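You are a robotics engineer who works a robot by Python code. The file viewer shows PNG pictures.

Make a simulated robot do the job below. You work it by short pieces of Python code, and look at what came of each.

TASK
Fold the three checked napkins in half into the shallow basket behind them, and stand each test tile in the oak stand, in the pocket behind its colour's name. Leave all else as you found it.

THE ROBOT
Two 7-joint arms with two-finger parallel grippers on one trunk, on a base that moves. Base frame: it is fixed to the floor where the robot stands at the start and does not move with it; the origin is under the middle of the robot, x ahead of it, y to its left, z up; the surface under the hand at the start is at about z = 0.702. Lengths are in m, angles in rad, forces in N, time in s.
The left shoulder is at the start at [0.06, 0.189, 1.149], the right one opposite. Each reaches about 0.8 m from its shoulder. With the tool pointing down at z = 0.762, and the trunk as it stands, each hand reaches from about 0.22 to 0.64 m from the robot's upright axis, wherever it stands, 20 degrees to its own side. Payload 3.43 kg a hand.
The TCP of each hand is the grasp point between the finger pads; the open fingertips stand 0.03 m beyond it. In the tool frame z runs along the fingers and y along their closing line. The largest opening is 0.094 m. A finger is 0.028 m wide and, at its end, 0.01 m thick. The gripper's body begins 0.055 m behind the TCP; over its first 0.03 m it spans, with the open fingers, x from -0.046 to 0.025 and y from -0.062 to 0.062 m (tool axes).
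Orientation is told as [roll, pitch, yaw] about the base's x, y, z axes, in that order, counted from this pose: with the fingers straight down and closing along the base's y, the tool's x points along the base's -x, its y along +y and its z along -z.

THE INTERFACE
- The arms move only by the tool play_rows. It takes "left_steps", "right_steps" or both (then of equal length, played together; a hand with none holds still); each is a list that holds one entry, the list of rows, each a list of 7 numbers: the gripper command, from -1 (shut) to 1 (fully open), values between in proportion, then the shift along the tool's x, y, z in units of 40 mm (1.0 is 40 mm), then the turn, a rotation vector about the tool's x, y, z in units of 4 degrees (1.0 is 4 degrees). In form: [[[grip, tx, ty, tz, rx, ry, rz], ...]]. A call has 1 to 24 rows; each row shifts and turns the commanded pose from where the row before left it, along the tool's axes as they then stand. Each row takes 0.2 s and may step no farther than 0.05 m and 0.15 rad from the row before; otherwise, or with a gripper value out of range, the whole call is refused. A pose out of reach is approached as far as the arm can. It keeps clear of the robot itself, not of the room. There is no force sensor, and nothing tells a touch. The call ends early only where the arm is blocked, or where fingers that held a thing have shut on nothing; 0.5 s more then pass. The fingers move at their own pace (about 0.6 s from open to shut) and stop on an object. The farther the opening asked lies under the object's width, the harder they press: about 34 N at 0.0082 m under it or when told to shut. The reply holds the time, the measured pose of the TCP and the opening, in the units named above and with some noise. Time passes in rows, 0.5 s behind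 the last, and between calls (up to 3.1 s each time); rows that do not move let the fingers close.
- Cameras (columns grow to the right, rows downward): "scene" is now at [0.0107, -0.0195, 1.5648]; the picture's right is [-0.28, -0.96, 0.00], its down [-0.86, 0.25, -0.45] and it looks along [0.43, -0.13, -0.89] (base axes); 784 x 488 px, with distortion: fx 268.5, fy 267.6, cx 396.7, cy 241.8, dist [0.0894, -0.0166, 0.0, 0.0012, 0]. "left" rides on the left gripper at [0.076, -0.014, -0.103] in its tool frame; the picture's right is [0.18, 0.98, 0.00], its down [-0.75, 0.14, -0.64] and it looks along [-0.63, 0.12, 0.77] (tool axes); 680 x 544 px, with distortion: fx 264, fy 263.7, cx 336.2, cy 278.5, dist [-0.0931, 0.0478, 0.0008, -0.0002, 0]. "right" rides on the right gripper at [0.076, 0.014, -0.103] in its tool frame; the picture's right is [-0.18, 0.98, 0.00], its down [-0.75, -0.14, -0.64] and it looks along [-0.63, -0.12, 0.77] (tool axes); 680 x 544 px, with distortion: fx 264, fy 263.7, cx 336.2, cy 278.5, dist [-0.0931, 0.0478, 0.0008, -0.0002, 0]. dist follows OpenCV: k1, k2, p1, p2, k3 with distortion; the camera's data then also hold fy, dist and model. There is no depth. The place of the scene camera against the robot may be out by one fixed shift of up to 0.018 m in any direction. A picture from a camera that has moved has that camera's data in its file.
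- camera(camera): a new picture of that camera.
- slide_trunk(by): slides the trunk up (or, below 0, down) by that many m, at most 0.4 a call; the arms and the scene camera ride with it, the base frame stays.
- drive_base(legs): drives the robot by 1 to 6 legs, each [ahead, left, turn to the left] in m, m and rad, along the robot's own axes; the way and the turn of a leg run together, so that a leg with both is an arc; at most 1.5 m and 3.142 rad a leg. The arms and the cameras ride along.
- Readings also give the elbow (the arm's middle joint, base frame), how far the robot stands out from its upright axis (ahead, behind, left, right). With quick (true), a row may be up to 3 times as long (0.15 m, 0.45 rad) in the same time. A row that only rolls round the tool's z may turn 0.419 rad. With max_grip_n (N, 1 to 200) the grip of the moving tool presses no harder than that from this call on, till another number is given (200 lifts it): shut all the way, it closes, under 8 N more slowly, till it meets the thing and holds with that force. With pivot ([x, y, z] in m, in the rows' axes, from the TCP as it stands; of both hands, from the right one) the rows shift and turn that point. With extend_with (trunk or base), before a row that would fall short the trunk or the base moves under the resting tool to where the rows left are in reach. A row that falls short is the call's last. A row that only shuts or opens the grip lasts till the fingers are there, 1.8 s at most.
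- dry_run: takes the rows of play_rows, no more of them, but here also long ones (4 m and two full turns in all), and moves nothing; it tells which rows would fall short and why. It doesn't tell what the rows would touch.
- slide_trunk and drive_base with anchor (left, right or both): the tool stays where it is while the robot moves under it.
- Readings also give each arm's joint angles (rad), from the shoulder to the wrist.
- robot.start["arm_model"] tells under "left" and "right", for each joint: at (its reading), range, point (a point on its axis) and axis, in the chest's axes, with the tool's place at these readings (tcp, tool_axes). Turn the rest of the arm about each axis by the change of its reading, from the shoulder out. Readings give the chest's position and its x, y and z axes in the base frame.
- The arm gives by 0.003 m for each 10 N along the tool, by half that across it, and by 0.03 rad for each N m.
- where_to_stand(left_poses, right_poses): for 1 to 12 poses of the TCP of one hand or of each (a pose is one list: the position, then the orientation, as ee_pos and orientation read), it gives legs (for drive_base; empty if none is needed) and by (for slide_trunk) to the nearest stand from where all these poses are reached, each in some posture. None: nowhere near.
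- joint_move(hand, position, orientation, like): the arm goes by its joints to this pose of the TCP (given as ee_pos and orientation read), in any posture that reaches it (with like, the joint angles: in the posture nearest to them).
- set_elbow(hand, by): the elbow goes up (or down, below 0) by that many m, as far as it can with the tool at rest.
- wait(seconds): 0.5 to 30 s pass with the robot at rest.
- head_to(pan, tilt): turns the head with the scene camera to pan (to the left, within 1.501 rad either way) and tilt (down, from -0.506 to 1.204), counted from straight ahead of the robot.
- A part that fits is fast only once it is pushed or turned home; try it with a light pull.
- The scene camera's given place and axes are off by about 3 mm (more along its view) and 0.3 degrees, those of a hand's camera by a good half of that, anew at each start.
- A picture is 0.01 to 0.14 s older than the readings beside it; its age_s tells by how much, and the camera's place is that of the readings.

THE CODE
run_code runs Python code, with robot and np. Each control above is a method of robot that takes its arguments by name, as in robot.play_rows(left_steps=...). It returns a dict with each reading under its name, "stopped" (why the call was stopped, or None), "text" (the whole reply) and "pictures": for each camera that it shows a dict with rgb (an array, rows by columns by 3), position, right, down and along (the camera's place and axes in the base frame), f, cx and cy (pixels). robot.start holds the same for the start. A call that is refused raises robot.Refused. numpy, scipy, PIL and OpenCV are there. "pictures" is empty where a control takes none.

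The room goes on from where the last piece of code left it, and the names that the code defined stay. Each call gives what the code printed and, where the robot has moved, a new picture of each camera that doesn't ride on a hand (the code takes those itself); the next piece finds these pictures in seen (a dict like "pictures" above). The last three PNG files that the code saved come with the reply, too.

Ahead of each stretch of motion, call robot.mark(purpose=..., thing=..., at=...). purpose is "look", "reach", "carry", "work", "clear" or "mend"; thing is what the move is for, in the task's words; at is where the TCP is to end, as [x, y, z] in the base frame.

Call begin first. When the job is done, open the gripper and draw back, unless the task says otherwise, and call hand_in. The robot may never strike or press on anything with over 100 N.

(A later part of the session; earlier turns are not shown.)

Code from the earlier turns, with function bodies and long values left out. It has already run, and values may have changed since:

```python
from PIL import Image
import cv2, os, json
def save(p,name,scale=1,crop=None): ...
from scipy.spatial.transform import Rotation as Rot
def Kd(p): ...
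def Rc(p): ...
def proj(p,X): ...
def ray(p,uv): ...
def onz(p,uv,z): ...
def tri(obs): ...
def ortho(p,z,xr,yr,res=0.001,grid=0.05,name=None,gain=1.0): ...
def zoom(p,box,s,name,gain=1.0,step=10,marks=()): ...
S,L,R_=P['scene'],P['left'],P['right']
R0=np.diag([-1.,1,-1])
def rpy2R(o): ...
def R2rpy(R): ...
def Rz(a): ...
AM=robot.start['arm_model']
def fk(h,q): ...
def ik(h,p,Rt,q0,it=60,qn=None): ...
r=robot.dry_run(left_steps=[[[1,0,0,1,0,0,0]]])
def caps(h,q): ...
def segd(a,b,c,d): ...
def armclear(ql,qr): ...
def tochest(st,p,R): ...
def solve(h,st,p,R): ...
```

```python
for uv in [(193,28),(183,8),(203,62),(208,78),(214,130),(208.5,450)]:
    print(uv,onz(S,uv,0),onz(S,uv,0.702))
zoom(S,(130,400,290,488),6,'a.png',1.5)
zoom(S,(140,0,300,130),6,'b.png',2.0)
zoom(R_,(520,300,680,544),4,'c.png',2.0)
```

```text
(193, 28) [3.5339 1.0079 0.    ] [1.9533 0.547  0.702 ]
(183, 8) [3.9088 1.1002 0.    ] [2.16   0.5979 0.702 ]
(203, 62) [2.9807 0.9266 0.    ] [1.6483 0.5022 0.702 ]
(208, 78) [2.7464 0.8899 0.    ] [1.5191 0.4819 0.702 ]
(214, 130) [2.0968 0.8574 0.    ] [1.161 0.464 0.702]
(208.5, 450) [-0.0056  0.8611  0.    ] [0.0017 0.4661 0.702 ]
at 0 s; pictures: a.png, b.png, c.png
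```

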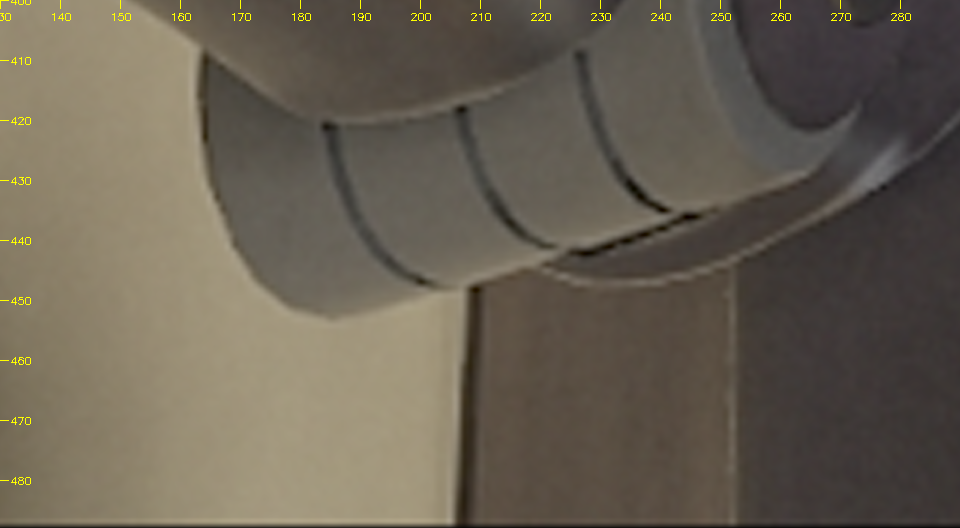

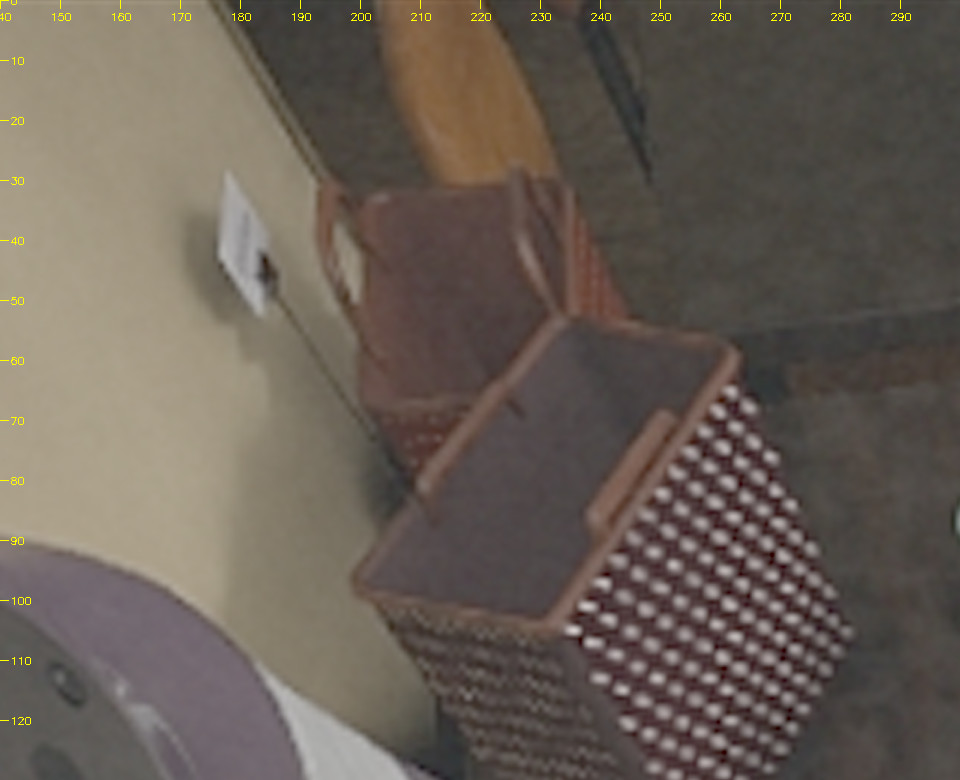

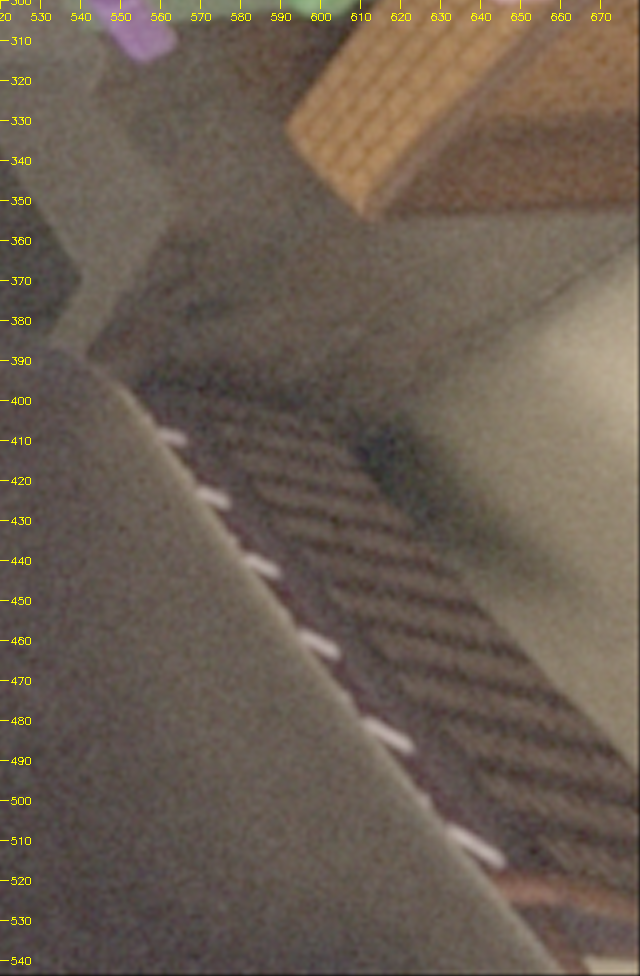

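```python
def Rx(a): return Rot.from_euler('x',a).as_matrix()
def Ry(a): return Rot.from_euler('y',a).as_matrix()
def tipPose(tip,R): return np.array(tip,float)-0.03*R[:,2]
def pl(tip,R): return [float(v) for v in np.r_[tipPose(tip,R),R2rpy(R)]]
print((Rx(0.3)@R0)[:,2])
for lean0,lean1 in ((0.2,0.2),(0.35,0.25),(0.5,0.3),(0.6,0.35)):
  for rev in (0,1):
    near=[];far=[]
    for (y,z,l) in ((0.40,0.92,lean0),(0.41,0.83,lean0),(0.30,0.715,lean1)):
        near.append(pl([0.53,y,z],Rx(l)@rpy2R([0,0,0]))); far.append(pl([0.70,y,z],Rx(l)@rpy2R([0,0,np.pi if not rev else 0])))
    r=robot.where_to_stand(left_poses=far if rev else near,right_poses=near if rev else far); print(lean0,lean1,rev,r['text'].replace('\n',' '))
```

```text
[ 0.      0.2955 -0.9553]
0.2 0.2 0 legs: None by: None
0.2 0.2 1 legs: [[0.225, 0.15, 0.0]] by: 0.0
0.35 0.25 0 legs: [[0.15, 0.075, 0.0], [0.0, 0.0, 0.524]] by: -0.1
0.35 0.25 1 legs: [[0.225, 0.15, 0.0]] by: -0.1
0.5 0.3 0 legs: [[0.15, 0.075, 0.0], [0.0, 0.0, 0.524]] by: -0.1
0.5 0.3 1 legs: [[0.225, 0.075, 0.0]] by: 0.0
0.6 0.35 0 legs: [[0.15, 0.075, 0.0], [0.0, 0.0, 0.524]] by: -0.2
0.6 0.35 1 legs: [[0.225, 0.075, 0.0]] by: 0.0
at 0 s; pictures: scene
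```

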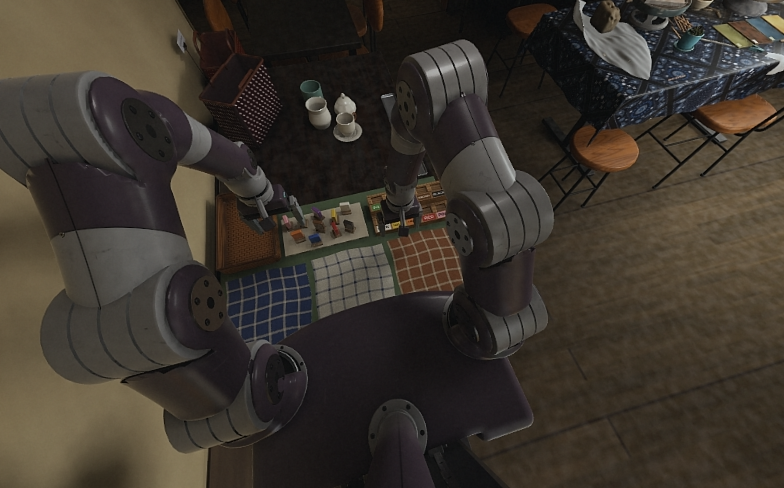

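```python
im=cv2.resize(np.asarray(S['rgb']).astype(np.uint8),None,fx=2,fy=2,interpolation=cv2.INTER_CUBIC)
im=np.clip(im*1.5,0,255).astype(np.uint8)
for h in AM:
    for a,b,r in caps(h,robot.start[h+'_joint angles']):
        for t in (0,0.5,1):
            c=a+(b-a)*t+np.array(robot.start['chest position'])
            v=c-S['position'];v/=np.linalg.norm(v);e1=np.cross(v,[1,0,0]);e1/=np.linalg.norm(e1);e2=np.cross(v,e1)
            an=np.linspace(0,6.3,30)[:,None]
            cv2.polylines(im,[np.round(proj(S,c+r*(np.cos(an)*e1+np.sin(an)*e2))*2+0.5).astype(np.int32)],False,(0,255,255),1)
Image.fromarray(im).crop((0,50,1200,950)).save('a.png')
def evalst(st,rev,ls,yaws,xs=(0.53,0.70),path=((0.40,0.92),(0.41,0.83),(0.30,0.715))):
    out=[]
    for (y,z),l in zip(path,ls):
        ln,lf=(l,l) if np.isscalar(l) else l
        Rn=Rx(ln)@rpy2R([0,0,yaws[0]]);Rf=Rx(lf)@rpy2R([0,0,yaws[1]])
        hn,hf=('right','left') if rev else ('left','right')
        qn,e1,r1=solve(hn,st,tipPose([xs[0],y,z],Rn),Rn); qf,e2,r2=solve(hf,st,tipPose([xs[1],y,z],Rf),Rf)
        c=armclear(*((qf,qn) if rev else (qn,qf)))
        out.append('c%.3f e%.3f/%.3f r%.2f/%.2f q7 %.1f'%(c,e1,e2,r1,r2,qf[6]))
    print(st,rev,' | '.join(out))
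for cz in (1.148,1.08):
    evalst((0.15,0.075,0.524,cz),0,(0.4,0.4,0.3),(0,np.pi))
    evalst((0.15,0.12,0.524,cz),0,(0.4,0.4,0.3),(0,np.pi))
    evalst((0.15,0.12,0.524,cz),0,(0.4,0.4,0.3),(0,0))
    evalst((0.13,0.12,0.75,cz),0,(0.4,0.4,0.3),(0,np.pi))
    evalst((0.21,0.15,0,cz),1,(0.3,0.3,0.2),(0,0))
    evalst((0.21,0.15,0,cz),1,((0.5,0.2),(0.5,0.2),(0.35,0)),(0,0))
```

```text
(0.15, 0.075, 0.524, 1.148) 0 c0.046 e0.000/0.000 r0.43/0.55 q7 -2.7 | c0.049 e0.000/0.000 r0.44/0.56 q7 -2.7 | c0.036 e0.000/0.000 r0.47/0.54 q7 -3.0
(0.15, 0.12, 0.524, 1.148) 0 c0.049 e0.000/0.000 r0.42/0.52 q7 -2.8 | c0.051 e0.000/0.000 r0.44/0.53 q7 -2.9 | c0.026 e0.000/0.000 r0.48/0.52 q7 -3.0
(0.15, 0.12, 0.524, 1.148) 0 c0.026 e0.000/0.000 r0.42/0.52 q7 0.3 | c0.026 e0.000/0.000 r0.44/0.53 q7 0.3 | c0.026 e0.000/0.000 r0.48/0.52 q7 0.0
(0.13, 0.12, 0.75, 1.148) 0 c0.052 e0.000/0.000 r0.49/0.49 q7 -2.9 | c0.056 e0.000/0.000 r0.50/0.51 q7 -3.0 | c0.033 e0.000/0.000 r0.53/0.50 q7 -3.0
(0.21, 0.15, 0, 1.148) 1 c0.000 e0.000/0.000 r0.45/0.43 q7 0.4 | c-0.004 e0.000/0.000 r0.47/0.44 q7 0.5 | c-0.001 e0.000/0.000 r0.44/0.48 q7 0.6
(0.21, 0.15, 0, 1.148) 1 c0.024 e0.000/0.000 r0.42/0.43 q7 0.2 | c0.024 e0.000/0.000 r0.44/0.44 q7 0.3 | c0.024 e0.000/0.000 r0.43/0.48 q7 0.1
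(0.15, 0.075, 0.524, 1.08) 0 c0.039 e0.000/0.000 r0.43/0.55 q7 -2.6 | c0.047 e0.000/0.000 r0.43/0.56 q7 -2.7 | c0.041 e0.000/0.000 r0.45/0.52 q7 -2.9
(0.15, 0.12, 0.524, 1.08) 0 c0.040 e0.000/0.000 r0.43/0.52 q7 -2.7 | c0.050 e0.000/0.000 r0.43/0.53 q7 -2.8 | c0.032 e0.000/0.000 r0.45/0.49 q7 -3.0
(0.15, 0.12, 0.524, 1.08) 0 c0.026 e0.000/0.000 r0.43/0.52 q7 0.4 | c0.026 e0.000/0.000 r0.43/0.53 q7 0.3 | c0.026 e0.000/0.000 r0.45/0.49 q7 0.0
(0.13, 0.12, 0.75, 1.08) 0 c0.045 e0.003/0.000 r0.49/0.49 q7 -2.8 | c0.054 e0.000/0.000 r0.49/0.50 q7 -2.9 | c0.036 e0.000/0.000 r0.51/0.47 q7 -3.0
(0.21, 0.15, 0, 1.08) 1 c0.005 e0.000/0.000 r0.46/0.44 q7 0.3 | c-0.003 e0.000/0.000 r0.46/0.43 q7 0.4 | c-0.006 e0.000/0.000 r0.42/0.46 q7 0.5
(0.21, 0.15, 0, 1.08) 1 c0.024 e0.000/0.000 r0.42/0.44 q7 0.1 | c0.024 e0.000/0.000 r0.43/0.43 q7 0.2 | c0.024 e0.000/0.000 r0.40/0.45 q7 0.1
at 0 s; pictures: a.png
```

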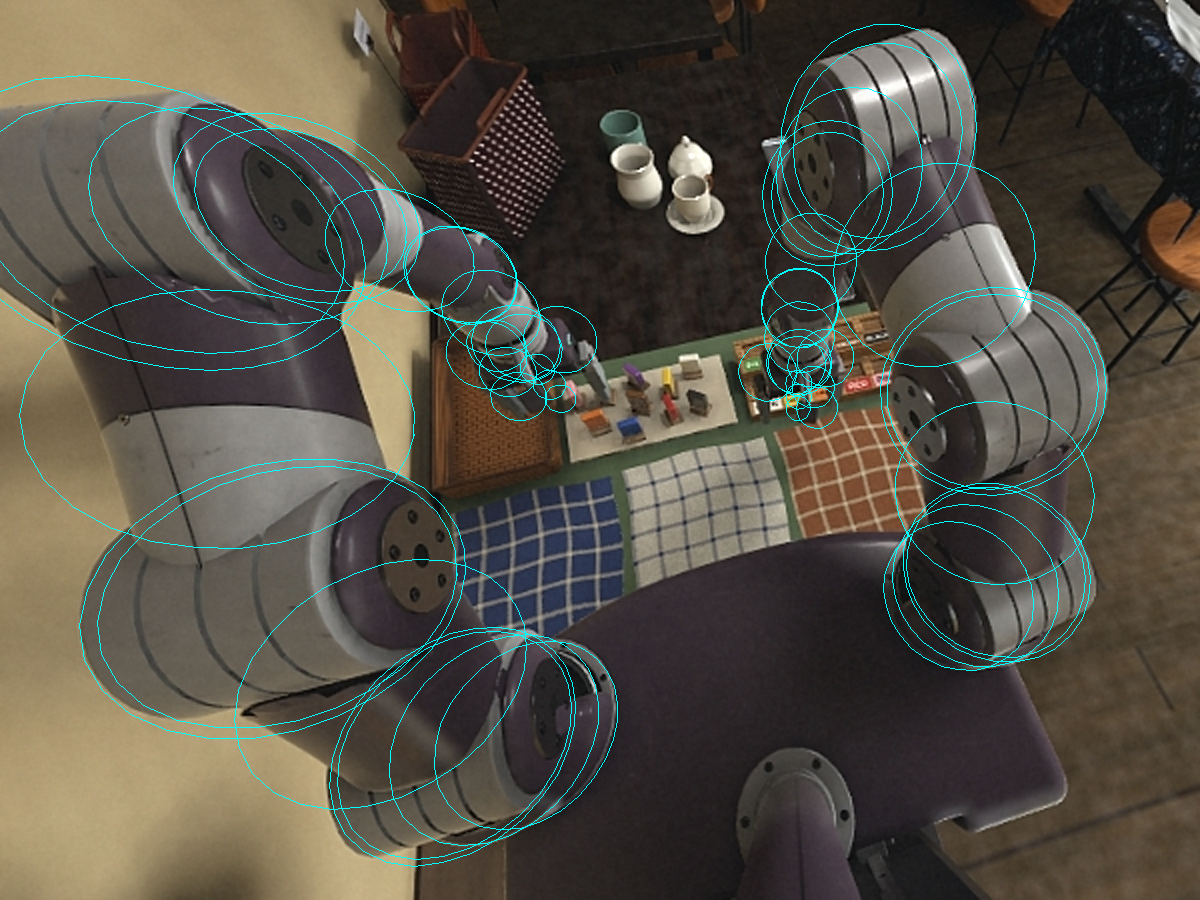

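```python
A=[robot.camera(camera='left')['pictures']['left'] for i in range(8)]
print(np.array([a['position'] for a in A]).std(0), np.array([a['along'] for a in A]).std(0), np.array([a['position'] for a in A]).mean(0))
def evalpick(st,cy,xs=(0.225,0.40),zs=(0.702,0.90)):
    out=[]
    for z in zs:
        R=rpy2R([0,0,0])
        qn,e1,r1=solve('left',st,tipPose([xs[0],cy,z],R),R); qf,e2,r2=solve('right',st,tipPose([xs[1],cy,z],R),R)
        out.append('c%.3f e%.3f/%.3f r%.2f/%.2f'%(armclear(qn,qf),e1,e2,r1,r2))
    print(st,cy,' | '.join(out))
for bx in (-0.04,-0.08,-0.12):
    evalpick((bx,0.075,0.524,1.148),0.305)
    for by in (-0.05,-0.1,-0.15): evalpick((bx,by,0.524,1.148),0.038)
for st in ((0.15,0.075,0.524,1.148),(0.16,0.09,0.524,1.148),(0.15,0.09,0.6,1.148)):
    evalst(st,0,(0.4,0.4,0.2),(0,0),xs=(0.528,0.703),path=((0.40,0.90),(0.41,0.81),(0.31,0.715)))
```

```text
[0. 0. 0.] [0. 0. 0.] [0.3696 0.158  1.0666]
(-0.04, 0.075, 0.524, 1.148) 0.305 c0.031 e0.000/0.000 r0.38/0.51 | c0.031 e0.000/0.000 r0.31/0.47
(-0.04, -0.05, 0.524, 1.148) 0.038 c0.025 e0.000/0.000 r0.39/0.43 | c0.031 e0.000/0.000 r0.33/0.37
(-0.04, -0.1, 0.524, 1.148) 0.038 c0.025 e0.000/0.000 r0.38/0.45 | c0.031 e0.000/0.000 r0.31/0.40
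(-0.04, -0.15, 0.524, 1.148) 0.038 c0.028 e0.000/0.000 r0.37/0.49 | c0.031 e0.000/0.000 r0.31/0.44
(-0.08, 0.075, 0.524, 1.148) 0.305 c0.031 e0.000/0.000 r0.41/0.54 | c0.031 e0.000/0.000 r0.35/0.50
(-0.08, -0.05, 0.524, 1.148) 0.038 c0.031 e0.000/0.000 r0.42/0.45 | c0.031 e0.000/0.000 r0.36/0.40
(-0.08, -0.1, 0.524, 1.148) 0.038 c0.031 e0.000/0.000 r0.41/0.48 | c0.031 e0.000/0.000 r0.35/0.43
(-0.08, -0.15, 0.524, 1.148) 0.038 c0.031 e0.000/0.000 r0.41/0.51 | c0.031 e0.000/0.000 r0.35/0.47
(-0.12, 0.075, 0.524, 1.148) 0.305 c0.031 e0.000/0.000 r0.44/0.56 | c0.031 e0.000/0.000 r0.39/0.52
(-0.12, -0.05, 0.524, 1.148) 0.038 c0.031 e0.000/0.000 r0.46/0.48 | c0.031 e0.000/0.000 r0.40/0.44
(-0.12, -0.1, 0.524, 1.148) 0.038 c0.031 e0.000/0.000 r0.45/0.51 | c0.031 e0.000/0.000 r0.39/0.46
(-0.12, -0.15, 0.524, 1.148) 0.038 c0.031 e0.000/0.000 r0.44/0.54 | c0.031 e0.000/0.000 r0.39/0.50
(0.15, 0.075, 0.524, 1.148) 0 c0.031 e0.000/0.000 r0.43/0.55 q7 0.5 | c0.031 e0.000/0.000 r0.44/0.57 q7 0.4 | c0.031 e0.000/0.000 r0.47/0.56 q7 0.5
(0.16, 0.09, 0.524, 1.148) 0 c0.031 e0.000/0.000 r0.41/0.53 q7 0.4 | c0.031 e0.000/0.000 r0.43/0.55 q7 0.4 | c0.031 e0.000/0.000 r0.46/0.54 q7 0.4
(0.15, 0.09, 0.6, 1.148) 0 c0.031 e0.000/0.000 r0.44/0.53 q7 0.4 | c0.031 e0.000/0.000 r0.46/0.55 q7 0.3 | c0.031 e0.000/0.000 r0.48/0.54 q7 0.4
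at 0 s; pictures: none, as the robot has not moved
```

```python
from scipy.spatial.transform import Slerp
H=('left','right')
last=robot.start
def meas(h,r=None):
    r=r or last
    return np.array(r[h+'_ee_pos'],float),rpy2R(r[h+'_orientation'])
cmd={h:meas(h) for h in H}; grip={h:1.0 for h in H}
def G(w): return float(np.clip(2*w/0.094-1,-1,1))
def mkrows(p,R,poses):
    rows=[]
    for (pn,Rn,g) in poses:
        t=R.T@(pn-p)/0.04; w=Rot.from_matrix(R.T@Rn).as_rotvec()/np.radians(4)
        rows.append([float(g)]+[float(v) for v in t]+[float(v) for v in w]); p,R=pn,Rn
    return rows
def interp(start,wps,ns,smooth=0):
    # start=(p,R,g); wps=[(p,R,g)], ns rows for each leg
    out=[];p,R,g=start
    for (pn,Rn,gn),n in zip(wps,ns):
        pn=np.array(pn,float); gn=g if gn is None else gn
        w=Rot.from_matrix(R.T@Rn).as_rotvec()
        for i in range(1,n+1):
            s=i/n; out.append([p+(pn-p)*s,R@Rot.from_rotvec(w*s).as_matrix(),g+(gn-g)*s])
        p,R,g=pn,Rn,gn
    for k in range(smooth):
        Ps=np.array([start[0]]+[o[0] for o in out])
        for i in range(1,len(Ps)-1): out[i-1][0]=0.25*Ps[i-1]+0.5*Ps[i]+0.25*Ps[i+1]
    return out
def autons(hw,v=0.035,w=0.12):
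    n=None
    for h,wps in hw.items():
        p,R=cmd[h]; m=[]
        for pn,Rn,g in wps:
            m.append(max(1,int(np.ceil(np.linalg.norm(np.array(pn)-p)/v)),int(np.ceil(np.linalg.norm(Rot.from_matrix(R.T@Rn).as_rotvec())/w)))); p,R=np.array(pn),Rn
        n=m if n is None else [max(a,b) for a,b in zip(n,m)]
    return n
def report(r,hs=H):
    for h in hs:
        p,R=meas(h,r)
        print(h,'tcp',p,'rpy',np.array(r[h+'_orientation']),'open',r[h+'_opening'],'dp mm',np.round((p-cmd[h][0])*1000,1),'dR',np.round(Rot.from_matrix(R@cmd[h][1].T).as_rotvec(),3))
    print('t',r['clock'],'base',r['robot x, y, heading'],'chest z',r['chest position'][2],'stopped',r['stopped'])
def go(hw,ns=None,smooth=0,v=0.035,w=0.12,dry=False,quiet=False,**kw):
    global last
    ns=ns or autons(hw,v,w)
    poses={h:interp((cmd[h][0],cmd[h][1],grip[h]),wps,ns,smooth) for h,wps in hw.items()}
    return play(poses,dry,quiet,**kw)
def play(poses,dry=False,quiet=False,**kw):
    global last
    N=len(next(iter(poses.values())))
    if dry:
        k=int(np.ceil(N/24)); idx=list(range(k-1,N,k))
        if idx[-1]!=N-1: idx[-1]=N-1
        r=robot.dry_run(**{h+'_steps':[mkrows(*cmd[h],[ps[i] for i in idx])] for h,ps in poses.items()}); print('dry',N,r['text']); return r
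    for i in range(0,N,24):
        r=robot.play_rows(**{h+'_steps':[mkrows(*cmd[h],ps[i:i+24])] for h,ps in poses.items()},**kw)
        last=r
        for h,ps in poses.items():
            e=ps[i:i+24][-1]; cmd[h]=(e[0],e[1]); grip[h]=e[2]
        if r['stopped'] or 'short' in r['text']:
            print('STOP',r['text']); report(r)
            for h in poses: cmd[h]=meas(h,r)
            raise RuntimeError('stopped')
    if not quiet: report(r,list(poses))
    return r
def inrobot(st,p,R):
    M=Rz(-st[2]); return M@(np.array(p,float)-[st[0],st[1],0]),M@R
Rv=rpy2R([0,0,0])
stB=(-0.04,0.075,0.524); stP=(0.15,0.08,0.524)
for cy,st in ((0.305,stB),(0.038,(-0.04,-0.1,0.524))):
    hw={h:[inrobot(st,[x,cy,z],Rv)+(0,) for z in (0.9,0.73,0.92)] for h,x in zip(H,(0.224,0.404))}
    go(hw,[6,3,3],dry=True)
hw={h:[inrobot(stB,[x-0.302,0.305,0.92],Rv)+(0,)]+[inrobot(stP,tipPose([x,y,z],Rx(l)@Rv),Rx(l)@Rv)+(0,) for y,z,l in ((0.40,0.90,0.4),(0.41,0.81,0.4),(0.31,0.712,0.2),(0.31,0.85,0.2))] for h,x in zip(H,(0.526,0.706))}
go(hw,[6,4,2,4,3],dry=True)
```

```text
dry 12 every row is in reach
dry 12 every row is in reach
dry 19 every row is in reach
at 0 s; pictures: scene
```

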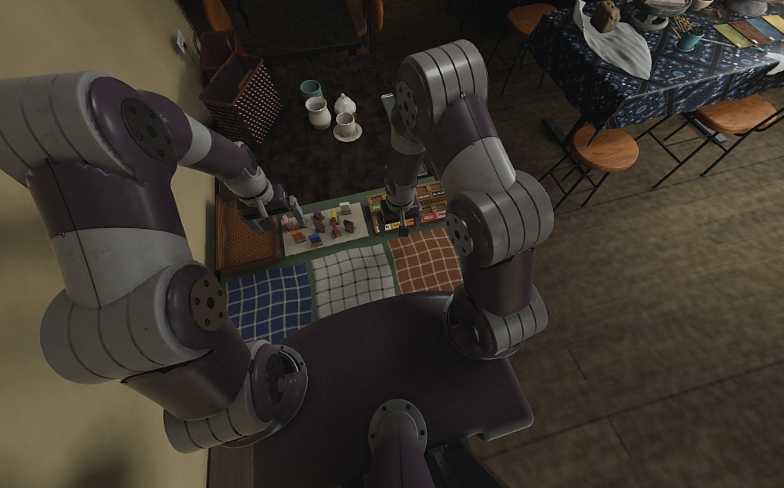

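```python
S0,L0,Rr0=S,L,R_
robot.mark(purpose='reach',thing='blue checked napkin',at=[0.224,0.305,0.732])
hw={h:[inrobot(stB,[x,0.305,0.885],Rv)+(G(0.05),)] for h,x in zip(H,(0.224,0.404))}
r=go(hw,v=0.03)
def pic(c): return robot.camera(camera=c)['pictures'][c]
L1,Rr1,S1=pic('left'),pic('right'),pic('scene')
save(L1,'l.png',1.6);save(Rr1,'r.png',1.6)
ortho(S1,0.702,(0.1,0.8),(-0.45,0.55),0.0008,name='o.png',gain=1.4)
```

```text
left tcp [0.3431 0.0664 0.8867] rpy [-0.002  0.    -0.522] open 0.0496 dp mm [-0.6 -0.6  1.7] dR [-0.002  0.001  0.002]
right tcp [ 0.499  -0.0237  0.8861] rpy [ 0.     0.004 -0.525] open 0.0496 dp mm [-0.5 -0.7  1.1] dR [ 0.002  0.003 -0.001]
t 2.4 base [0.0015, -0.0, 0.003] chest z 1.1481 stopped None
at 2 s; pictures: scene, l.png, r.png, o.png
```

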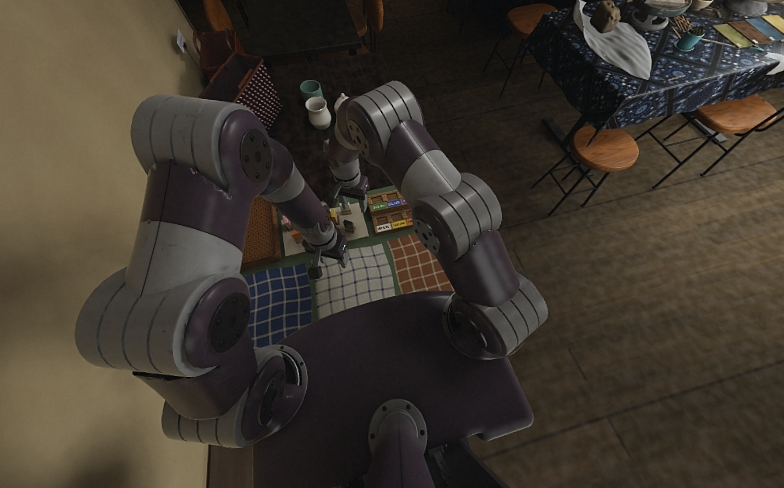

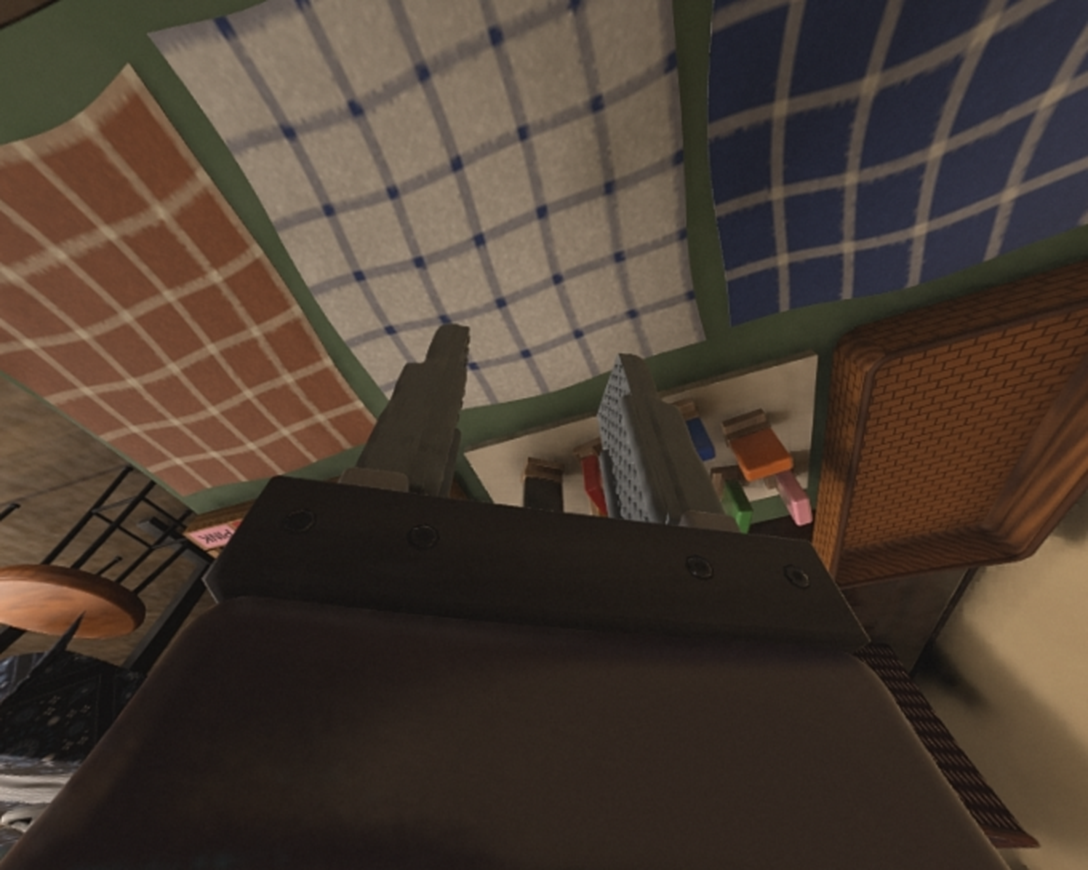

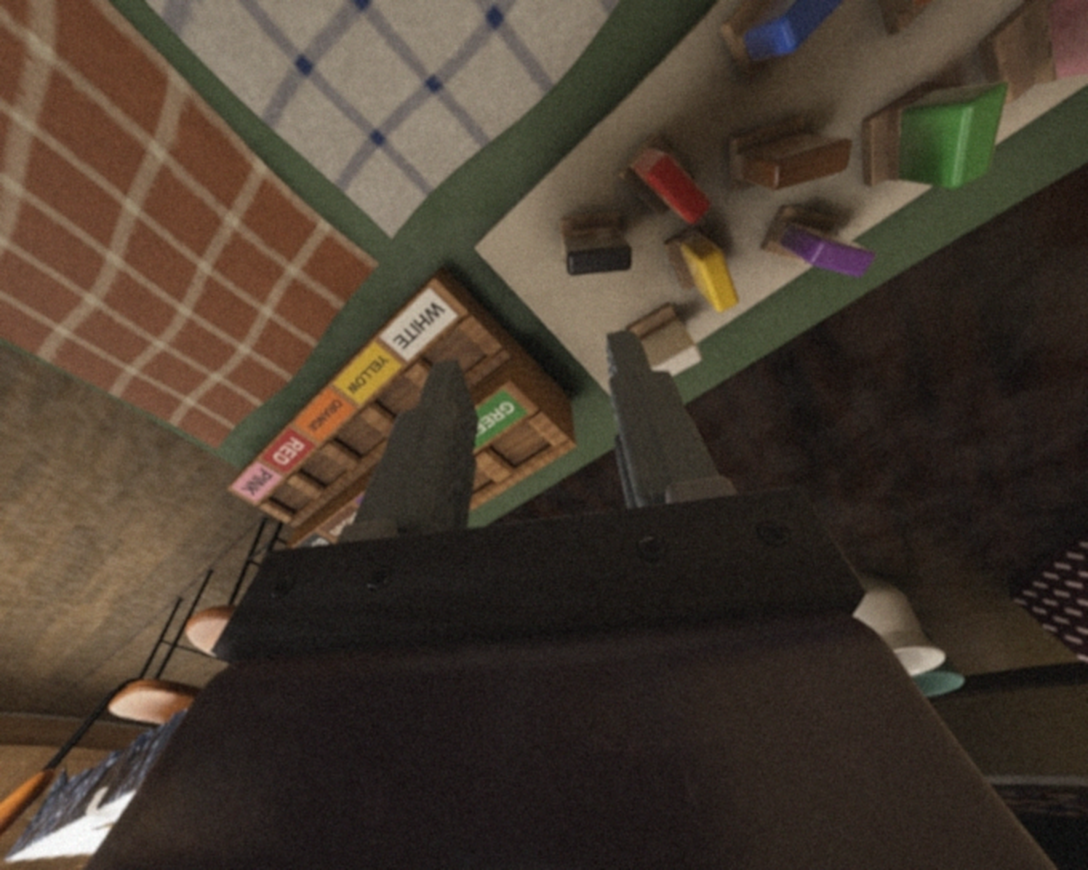

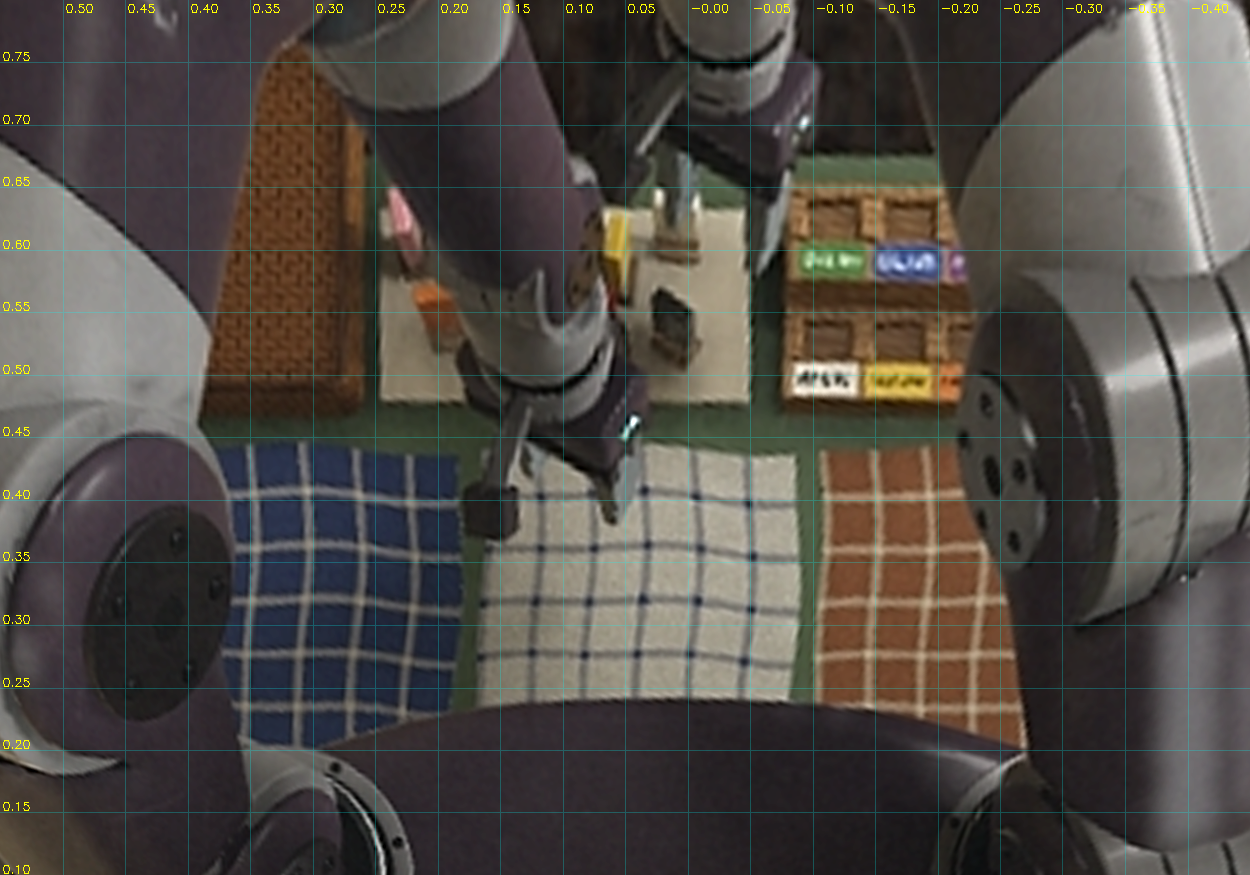

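```python
def leg(a,b):
    th=b[2]-a[2]; d=Rz(-a[2])[:2,:2]@(np.array(b[:2])-np.array(a[:2]))
    if abs(th)>1e-4:
        V=np.array([[np.sin(th),-(1-np.cos(th))],[1-np.cos(th),np.sin(th)]])/th; d=np.linalg.solve(V,d)
    return [float(d[0]),float(d[1]),float(th)]
def drive(*sts):
    global last
    a=np.array(last['robot x, y, heading']); legs=[]; c=a
    for s in sts: legs.append(leg(c,s)); c=s
    r=robot.drive_base(legs=legs); last=r
    b=np.array(r['robot x, y, heading']); M=Rz(b[2]-a[2])
    for h in H:
        p,R=cmd[h]; cmd[h]=(M@(p-[a[0],a[1],0])+[b[0],b[1],0],M@R)
    report(r); return r
r=drive(stB); print(r['text'])
L2,Rr2,S2=pic('left'),pic('right'),pic('scene')
save(L2,'l.png',1.3)
a=ortho(L2,0.704,(0.1,0.8),(0.0,0.5),0.0008,gain=1.4);b=ortho(Rr2,0.704,(0.1,0.8),(0.0,0.5),0.0008,gain=1.4)
Image.fromarray(np.hstack([a,b])).save('o.png')
ortho(S2,0.702,(0.1,0.8),(-0.45,0.55),0.0008,name='o2.png',gain=1.4)
```

```text
left tcp [0.2291 0.2977 0.8859] rpy [-0.002  0.    -0.025] open 0.0496 dp mm [1.7 3.8 0.9] dR [-0.002  0.     0.007]
right tcp [0.4089 0.2926 0.8854] rpy [ 0.     0.004 -0.028] open 0.0496 dp mm [1.6 4.4 0.4] dR [0.    0.004 0.004]
t 4.4 base [-0.0425, 0.0732, 0.495] chest z 1.1483 stopped None
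clock: 4.4
left_ee_pos: [0.2291, 0.2977, 0.8859]
left_orientation: [-0.002, 0.0, -0.025]
left_opening: 0.0496
left_joint angles: [-0.408, 0.44, 0.552, 1.953, 0.007, 0.197, -0.119]
left_elbow: [0.14, 0.29, 1.3499]
right_ee_pos: [0.4089, 0.2926, 0.8854]
right_orientation: [0.0, 0.004, -0.028]
right_opening: 0.0496
right_joint angles: [-0.361, 0.878, 0.23, 1.4, 0.002, 0.634, 0.885]
right_elbow: [0.2841, 0.15, 1.29]
trunk travel left (down, up): [-0.721, 0.269]
robot x, y, heading: [-0.0425, 0.0732, 0.495]
stands out: [0.55, 0.26, 0.27, 0.27]
chest position: [-0.0389, 0.0763, 1.1483]
chest axes: [[0.8791, 0.4767, -0.002], [-0.4767, 0.8791, 0.0008], [0.0021, 0.0003, 1.0]]
head pan, tilt: [-0.283, 1.105]
at 4 s; pictures: scene, l.png, o.png, o2.png
```

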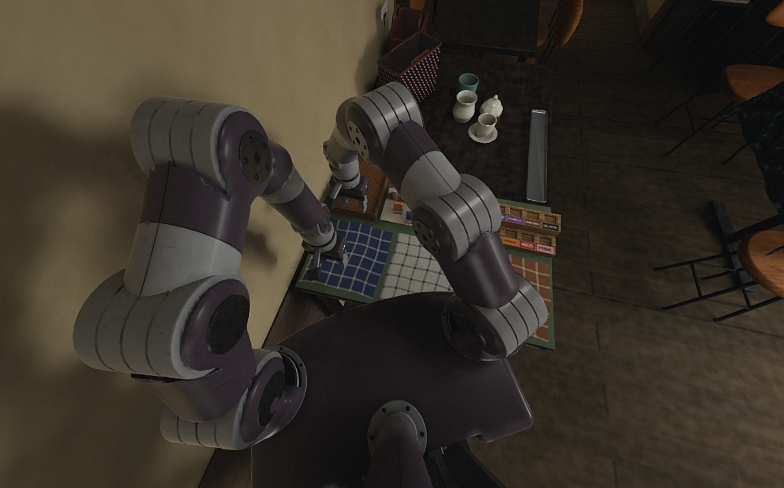

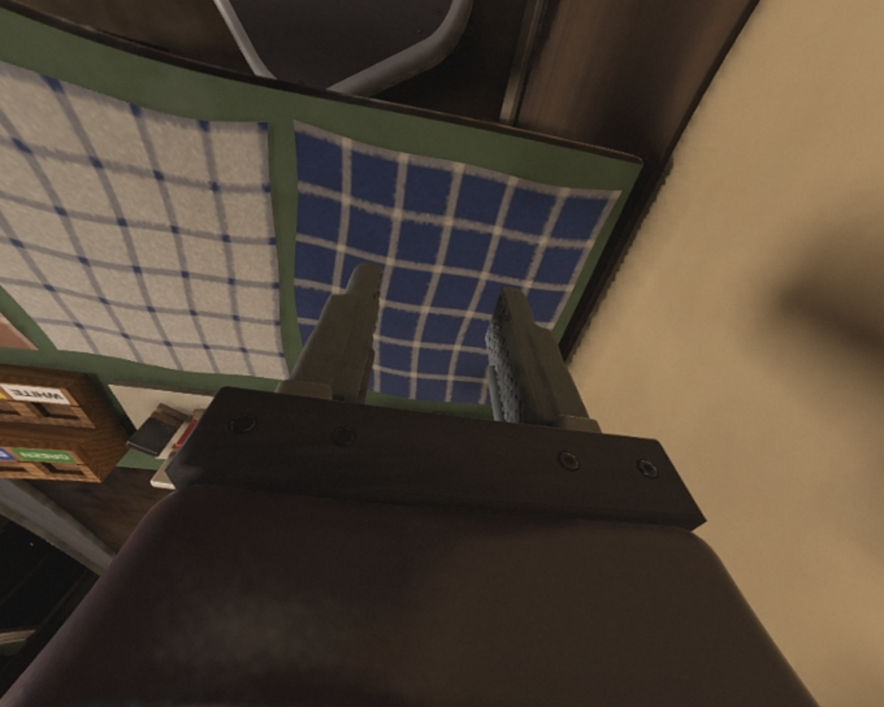

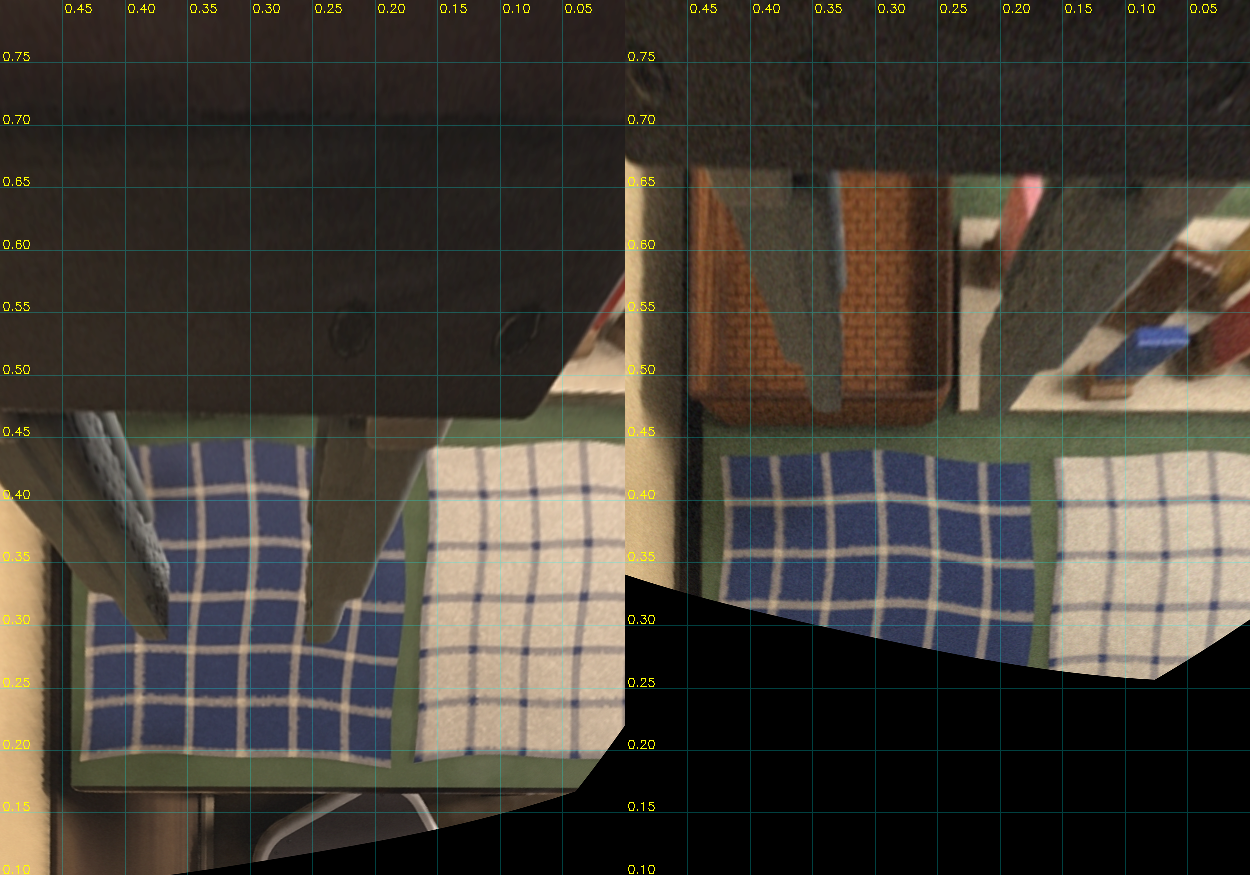

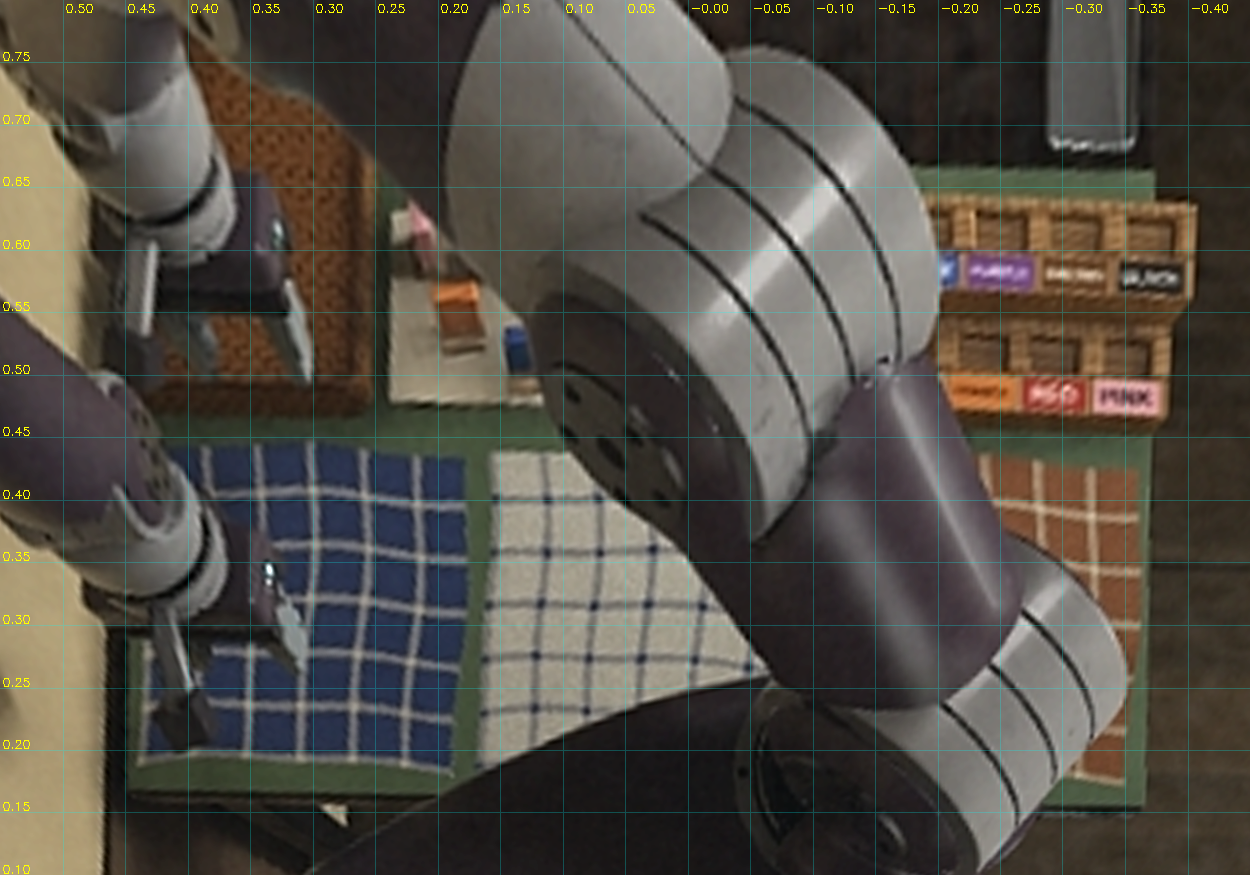

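```python
def sync(hs=H,a=1.0):
    for h in hs:
        p,R=meas(h); pc,Rc_=cmd[h]
        w=Rot.from_matrix(R@Rc_.T).as_rotvec()
        cmd[h]=(pc+a*(p-pc),Rot.from_rotvec(a*w).as_matrix()@Rc_)
sync()
Rp=rpy2R([0,0,-0.04])
tg={'left':np.array([0.231,0.311]),'right':np.array([0.404,0.300])}
r=go({h:[(np.r_[tg[h],0.77],Rp,None),(np.r_[tg[h],0.744],Rp,None)] for h in H},ns=[4,2])
L3,Rr3=pic('left'),pic('right')
save(L3,'l.png',1.5);save(Rr3,'r.png',1.5)
a=ortho(L3,0.704,(0.1,0.55),(0.1,0.5),0.0006,gain=1.4);b=ortho(Rr3,0.704,(0.1,0.55),(0.1,0.5),0.0006,gain=1.4)
Image.fromarray(np.hstack([a,b])).save('o.png')
```

```text
left tcp [0.2313 0.3112 0.7435] rpy [-0.004  0.    -0.044] open 0.0496 dp mm [ 0.3  0.2 -0.5] dR [-0.004  0.    -0.004]
right tcp [0.4036 0.3005 0.7439] rpy [-0.004 -0.002 -0.038] open 0.0496 dp mm [-0.4  0.5 -0.1] dR [-0.004 -0.002  0.002]
t 6.0 base [-0.0424, 0.0732, 0.493] chest z 1.1479 stopped None
at 6 s; pictures: scene, l.png, r.png, o.png
```

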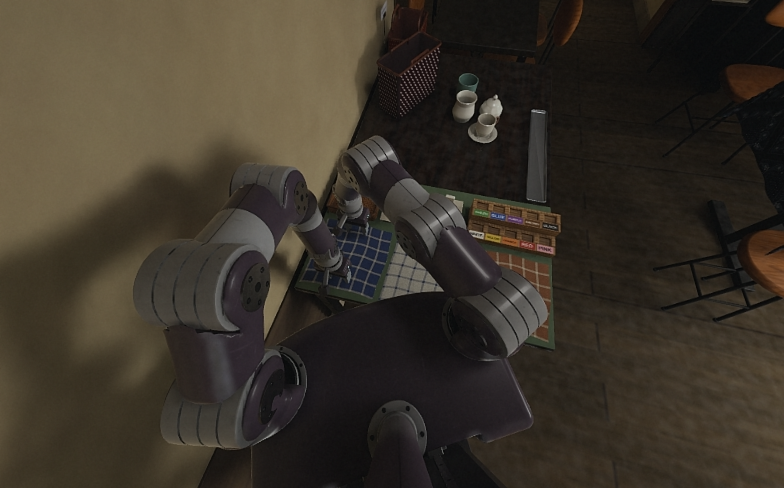

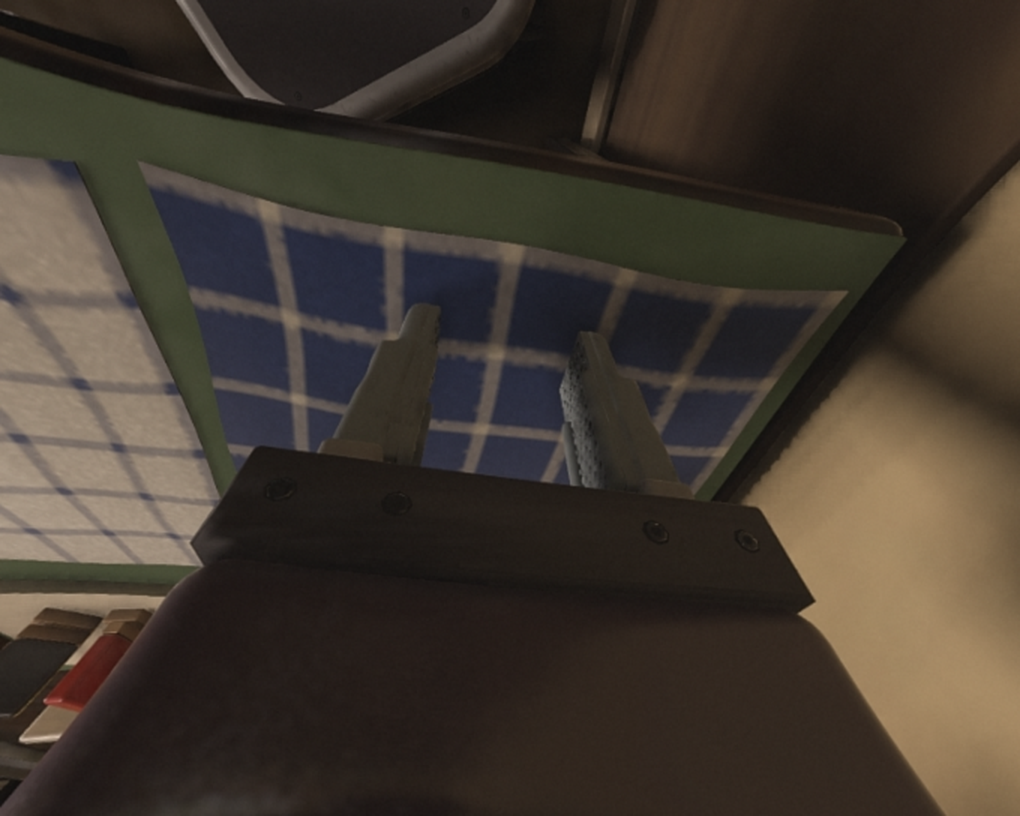

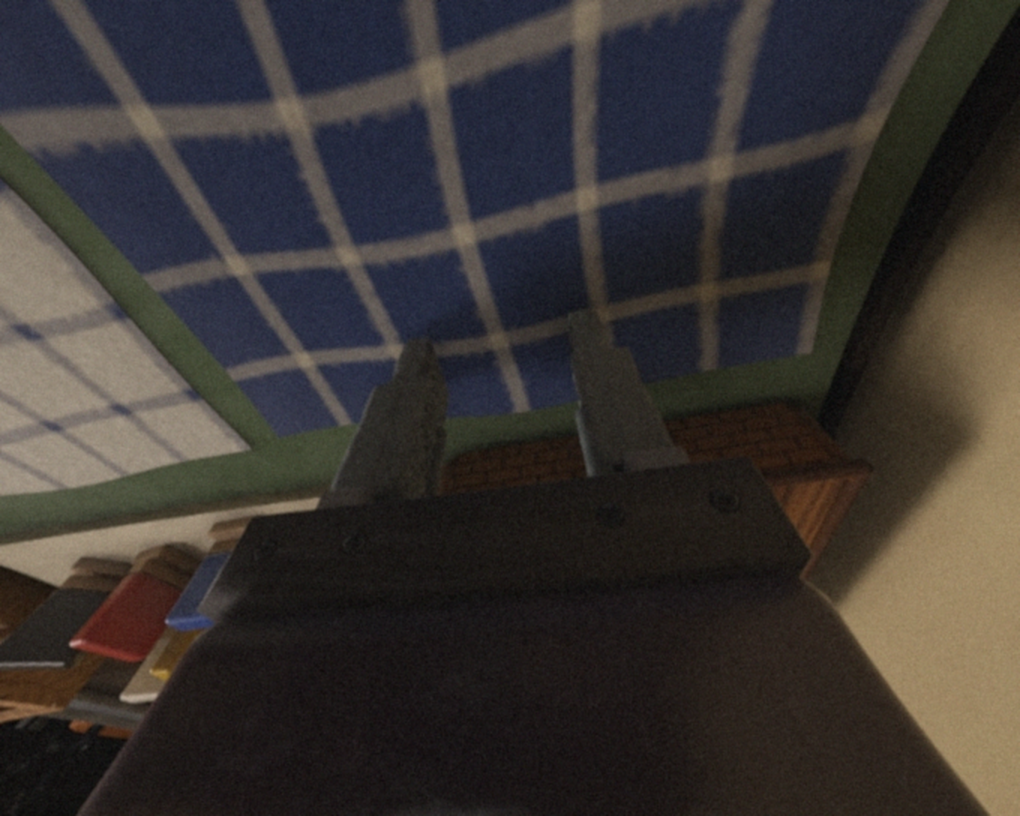

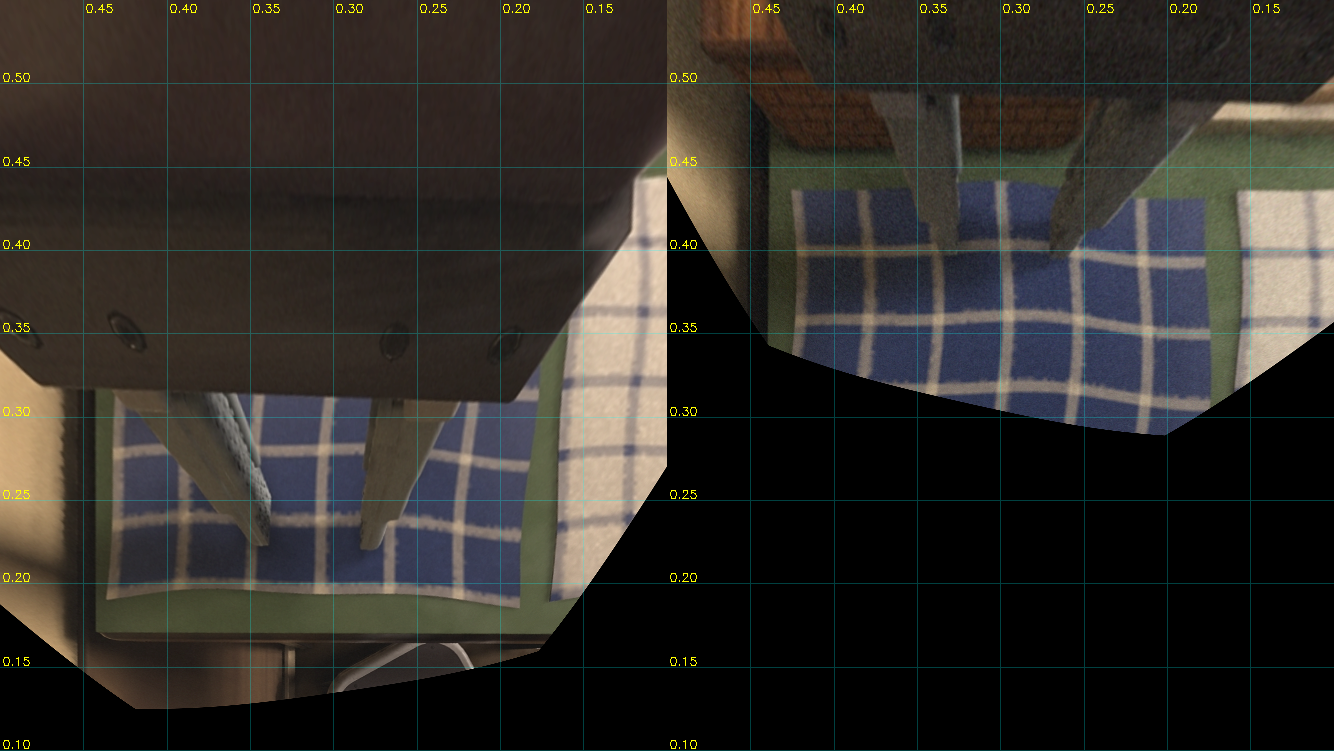

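```python
from scipy.optimize import minimize
from scipy.ndimage import map_coordinates, gaussian_filter
def gray(p,s=1.0): return gaussian_filter(np.asarray(p['rgb']).astype(float).mean(2),s)
def planez(pa,pb,boxes,z0=0.704):
    pts=np.vstack([np.stack(np.meshgrid(np.arange(x0,x1,0.0015),np.arange(y0,y1,0.0015)),-1).reshape(-1,2) for x0,x1,y0,y1 in boxes])
    ga=gray(pa,0.8);gb=gray(pb,1.5)
    ga=ga/gaussian_filter(ga,12);gb=gb/gaussian_filter(gb,24)
    def f(v):
        X=np.c_[pts,np.full(len(pts),z0+v[0]*1e-3)]
        d=pts-pts.mean(0)
        ua=proj(pa,X+np.c_[v[1]*1e-3-v[3]*1e-2*d[:,1],v[2]*1e-3+v[3]*1e-2*d[:,0],0*d[:,0]]);ub=proj(pb,X)
        a=map_coordinates(ga,ua.T[::-1],order=1,mode='nearest');b=map_coordinates(gb,ub.T[::-1],order=1,mode='nearest')
        return -np.corrcoef(a,b)[0,1]
    s=minimize(f,np.zeros(4),method='Powell'); return z0+s.x[0]*1e-3,s.x[1:],s.fun
print(planez(L2,L3,[(0.18,0.215,0.18,0.44),(0.215,0.28,0.29,0.33),(0.215,0.28,0.18,0.225),(0.215,0.26,0.39,0.44)]))
print(planez(Rr2,Rr3,[(0.34,0.39,0.17,0.43),(0.39,0.445,0.17,0.21),(0.39,0.445,0.36,0.43),(0.39,0.445,0.28,0.32)]))
```

```text
(np.float64(0.7029327434843455), array([ 0.4023, -0.3499, -0.0492]), np.float64(-0.9591784601974468))
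(np.float64(0.7040123361951094), array([-0.8374, -1.6418, -0.0758]), np.float64(-0.9538280613217474))
at 6 s; pictures: none, as the robot has not moved
```

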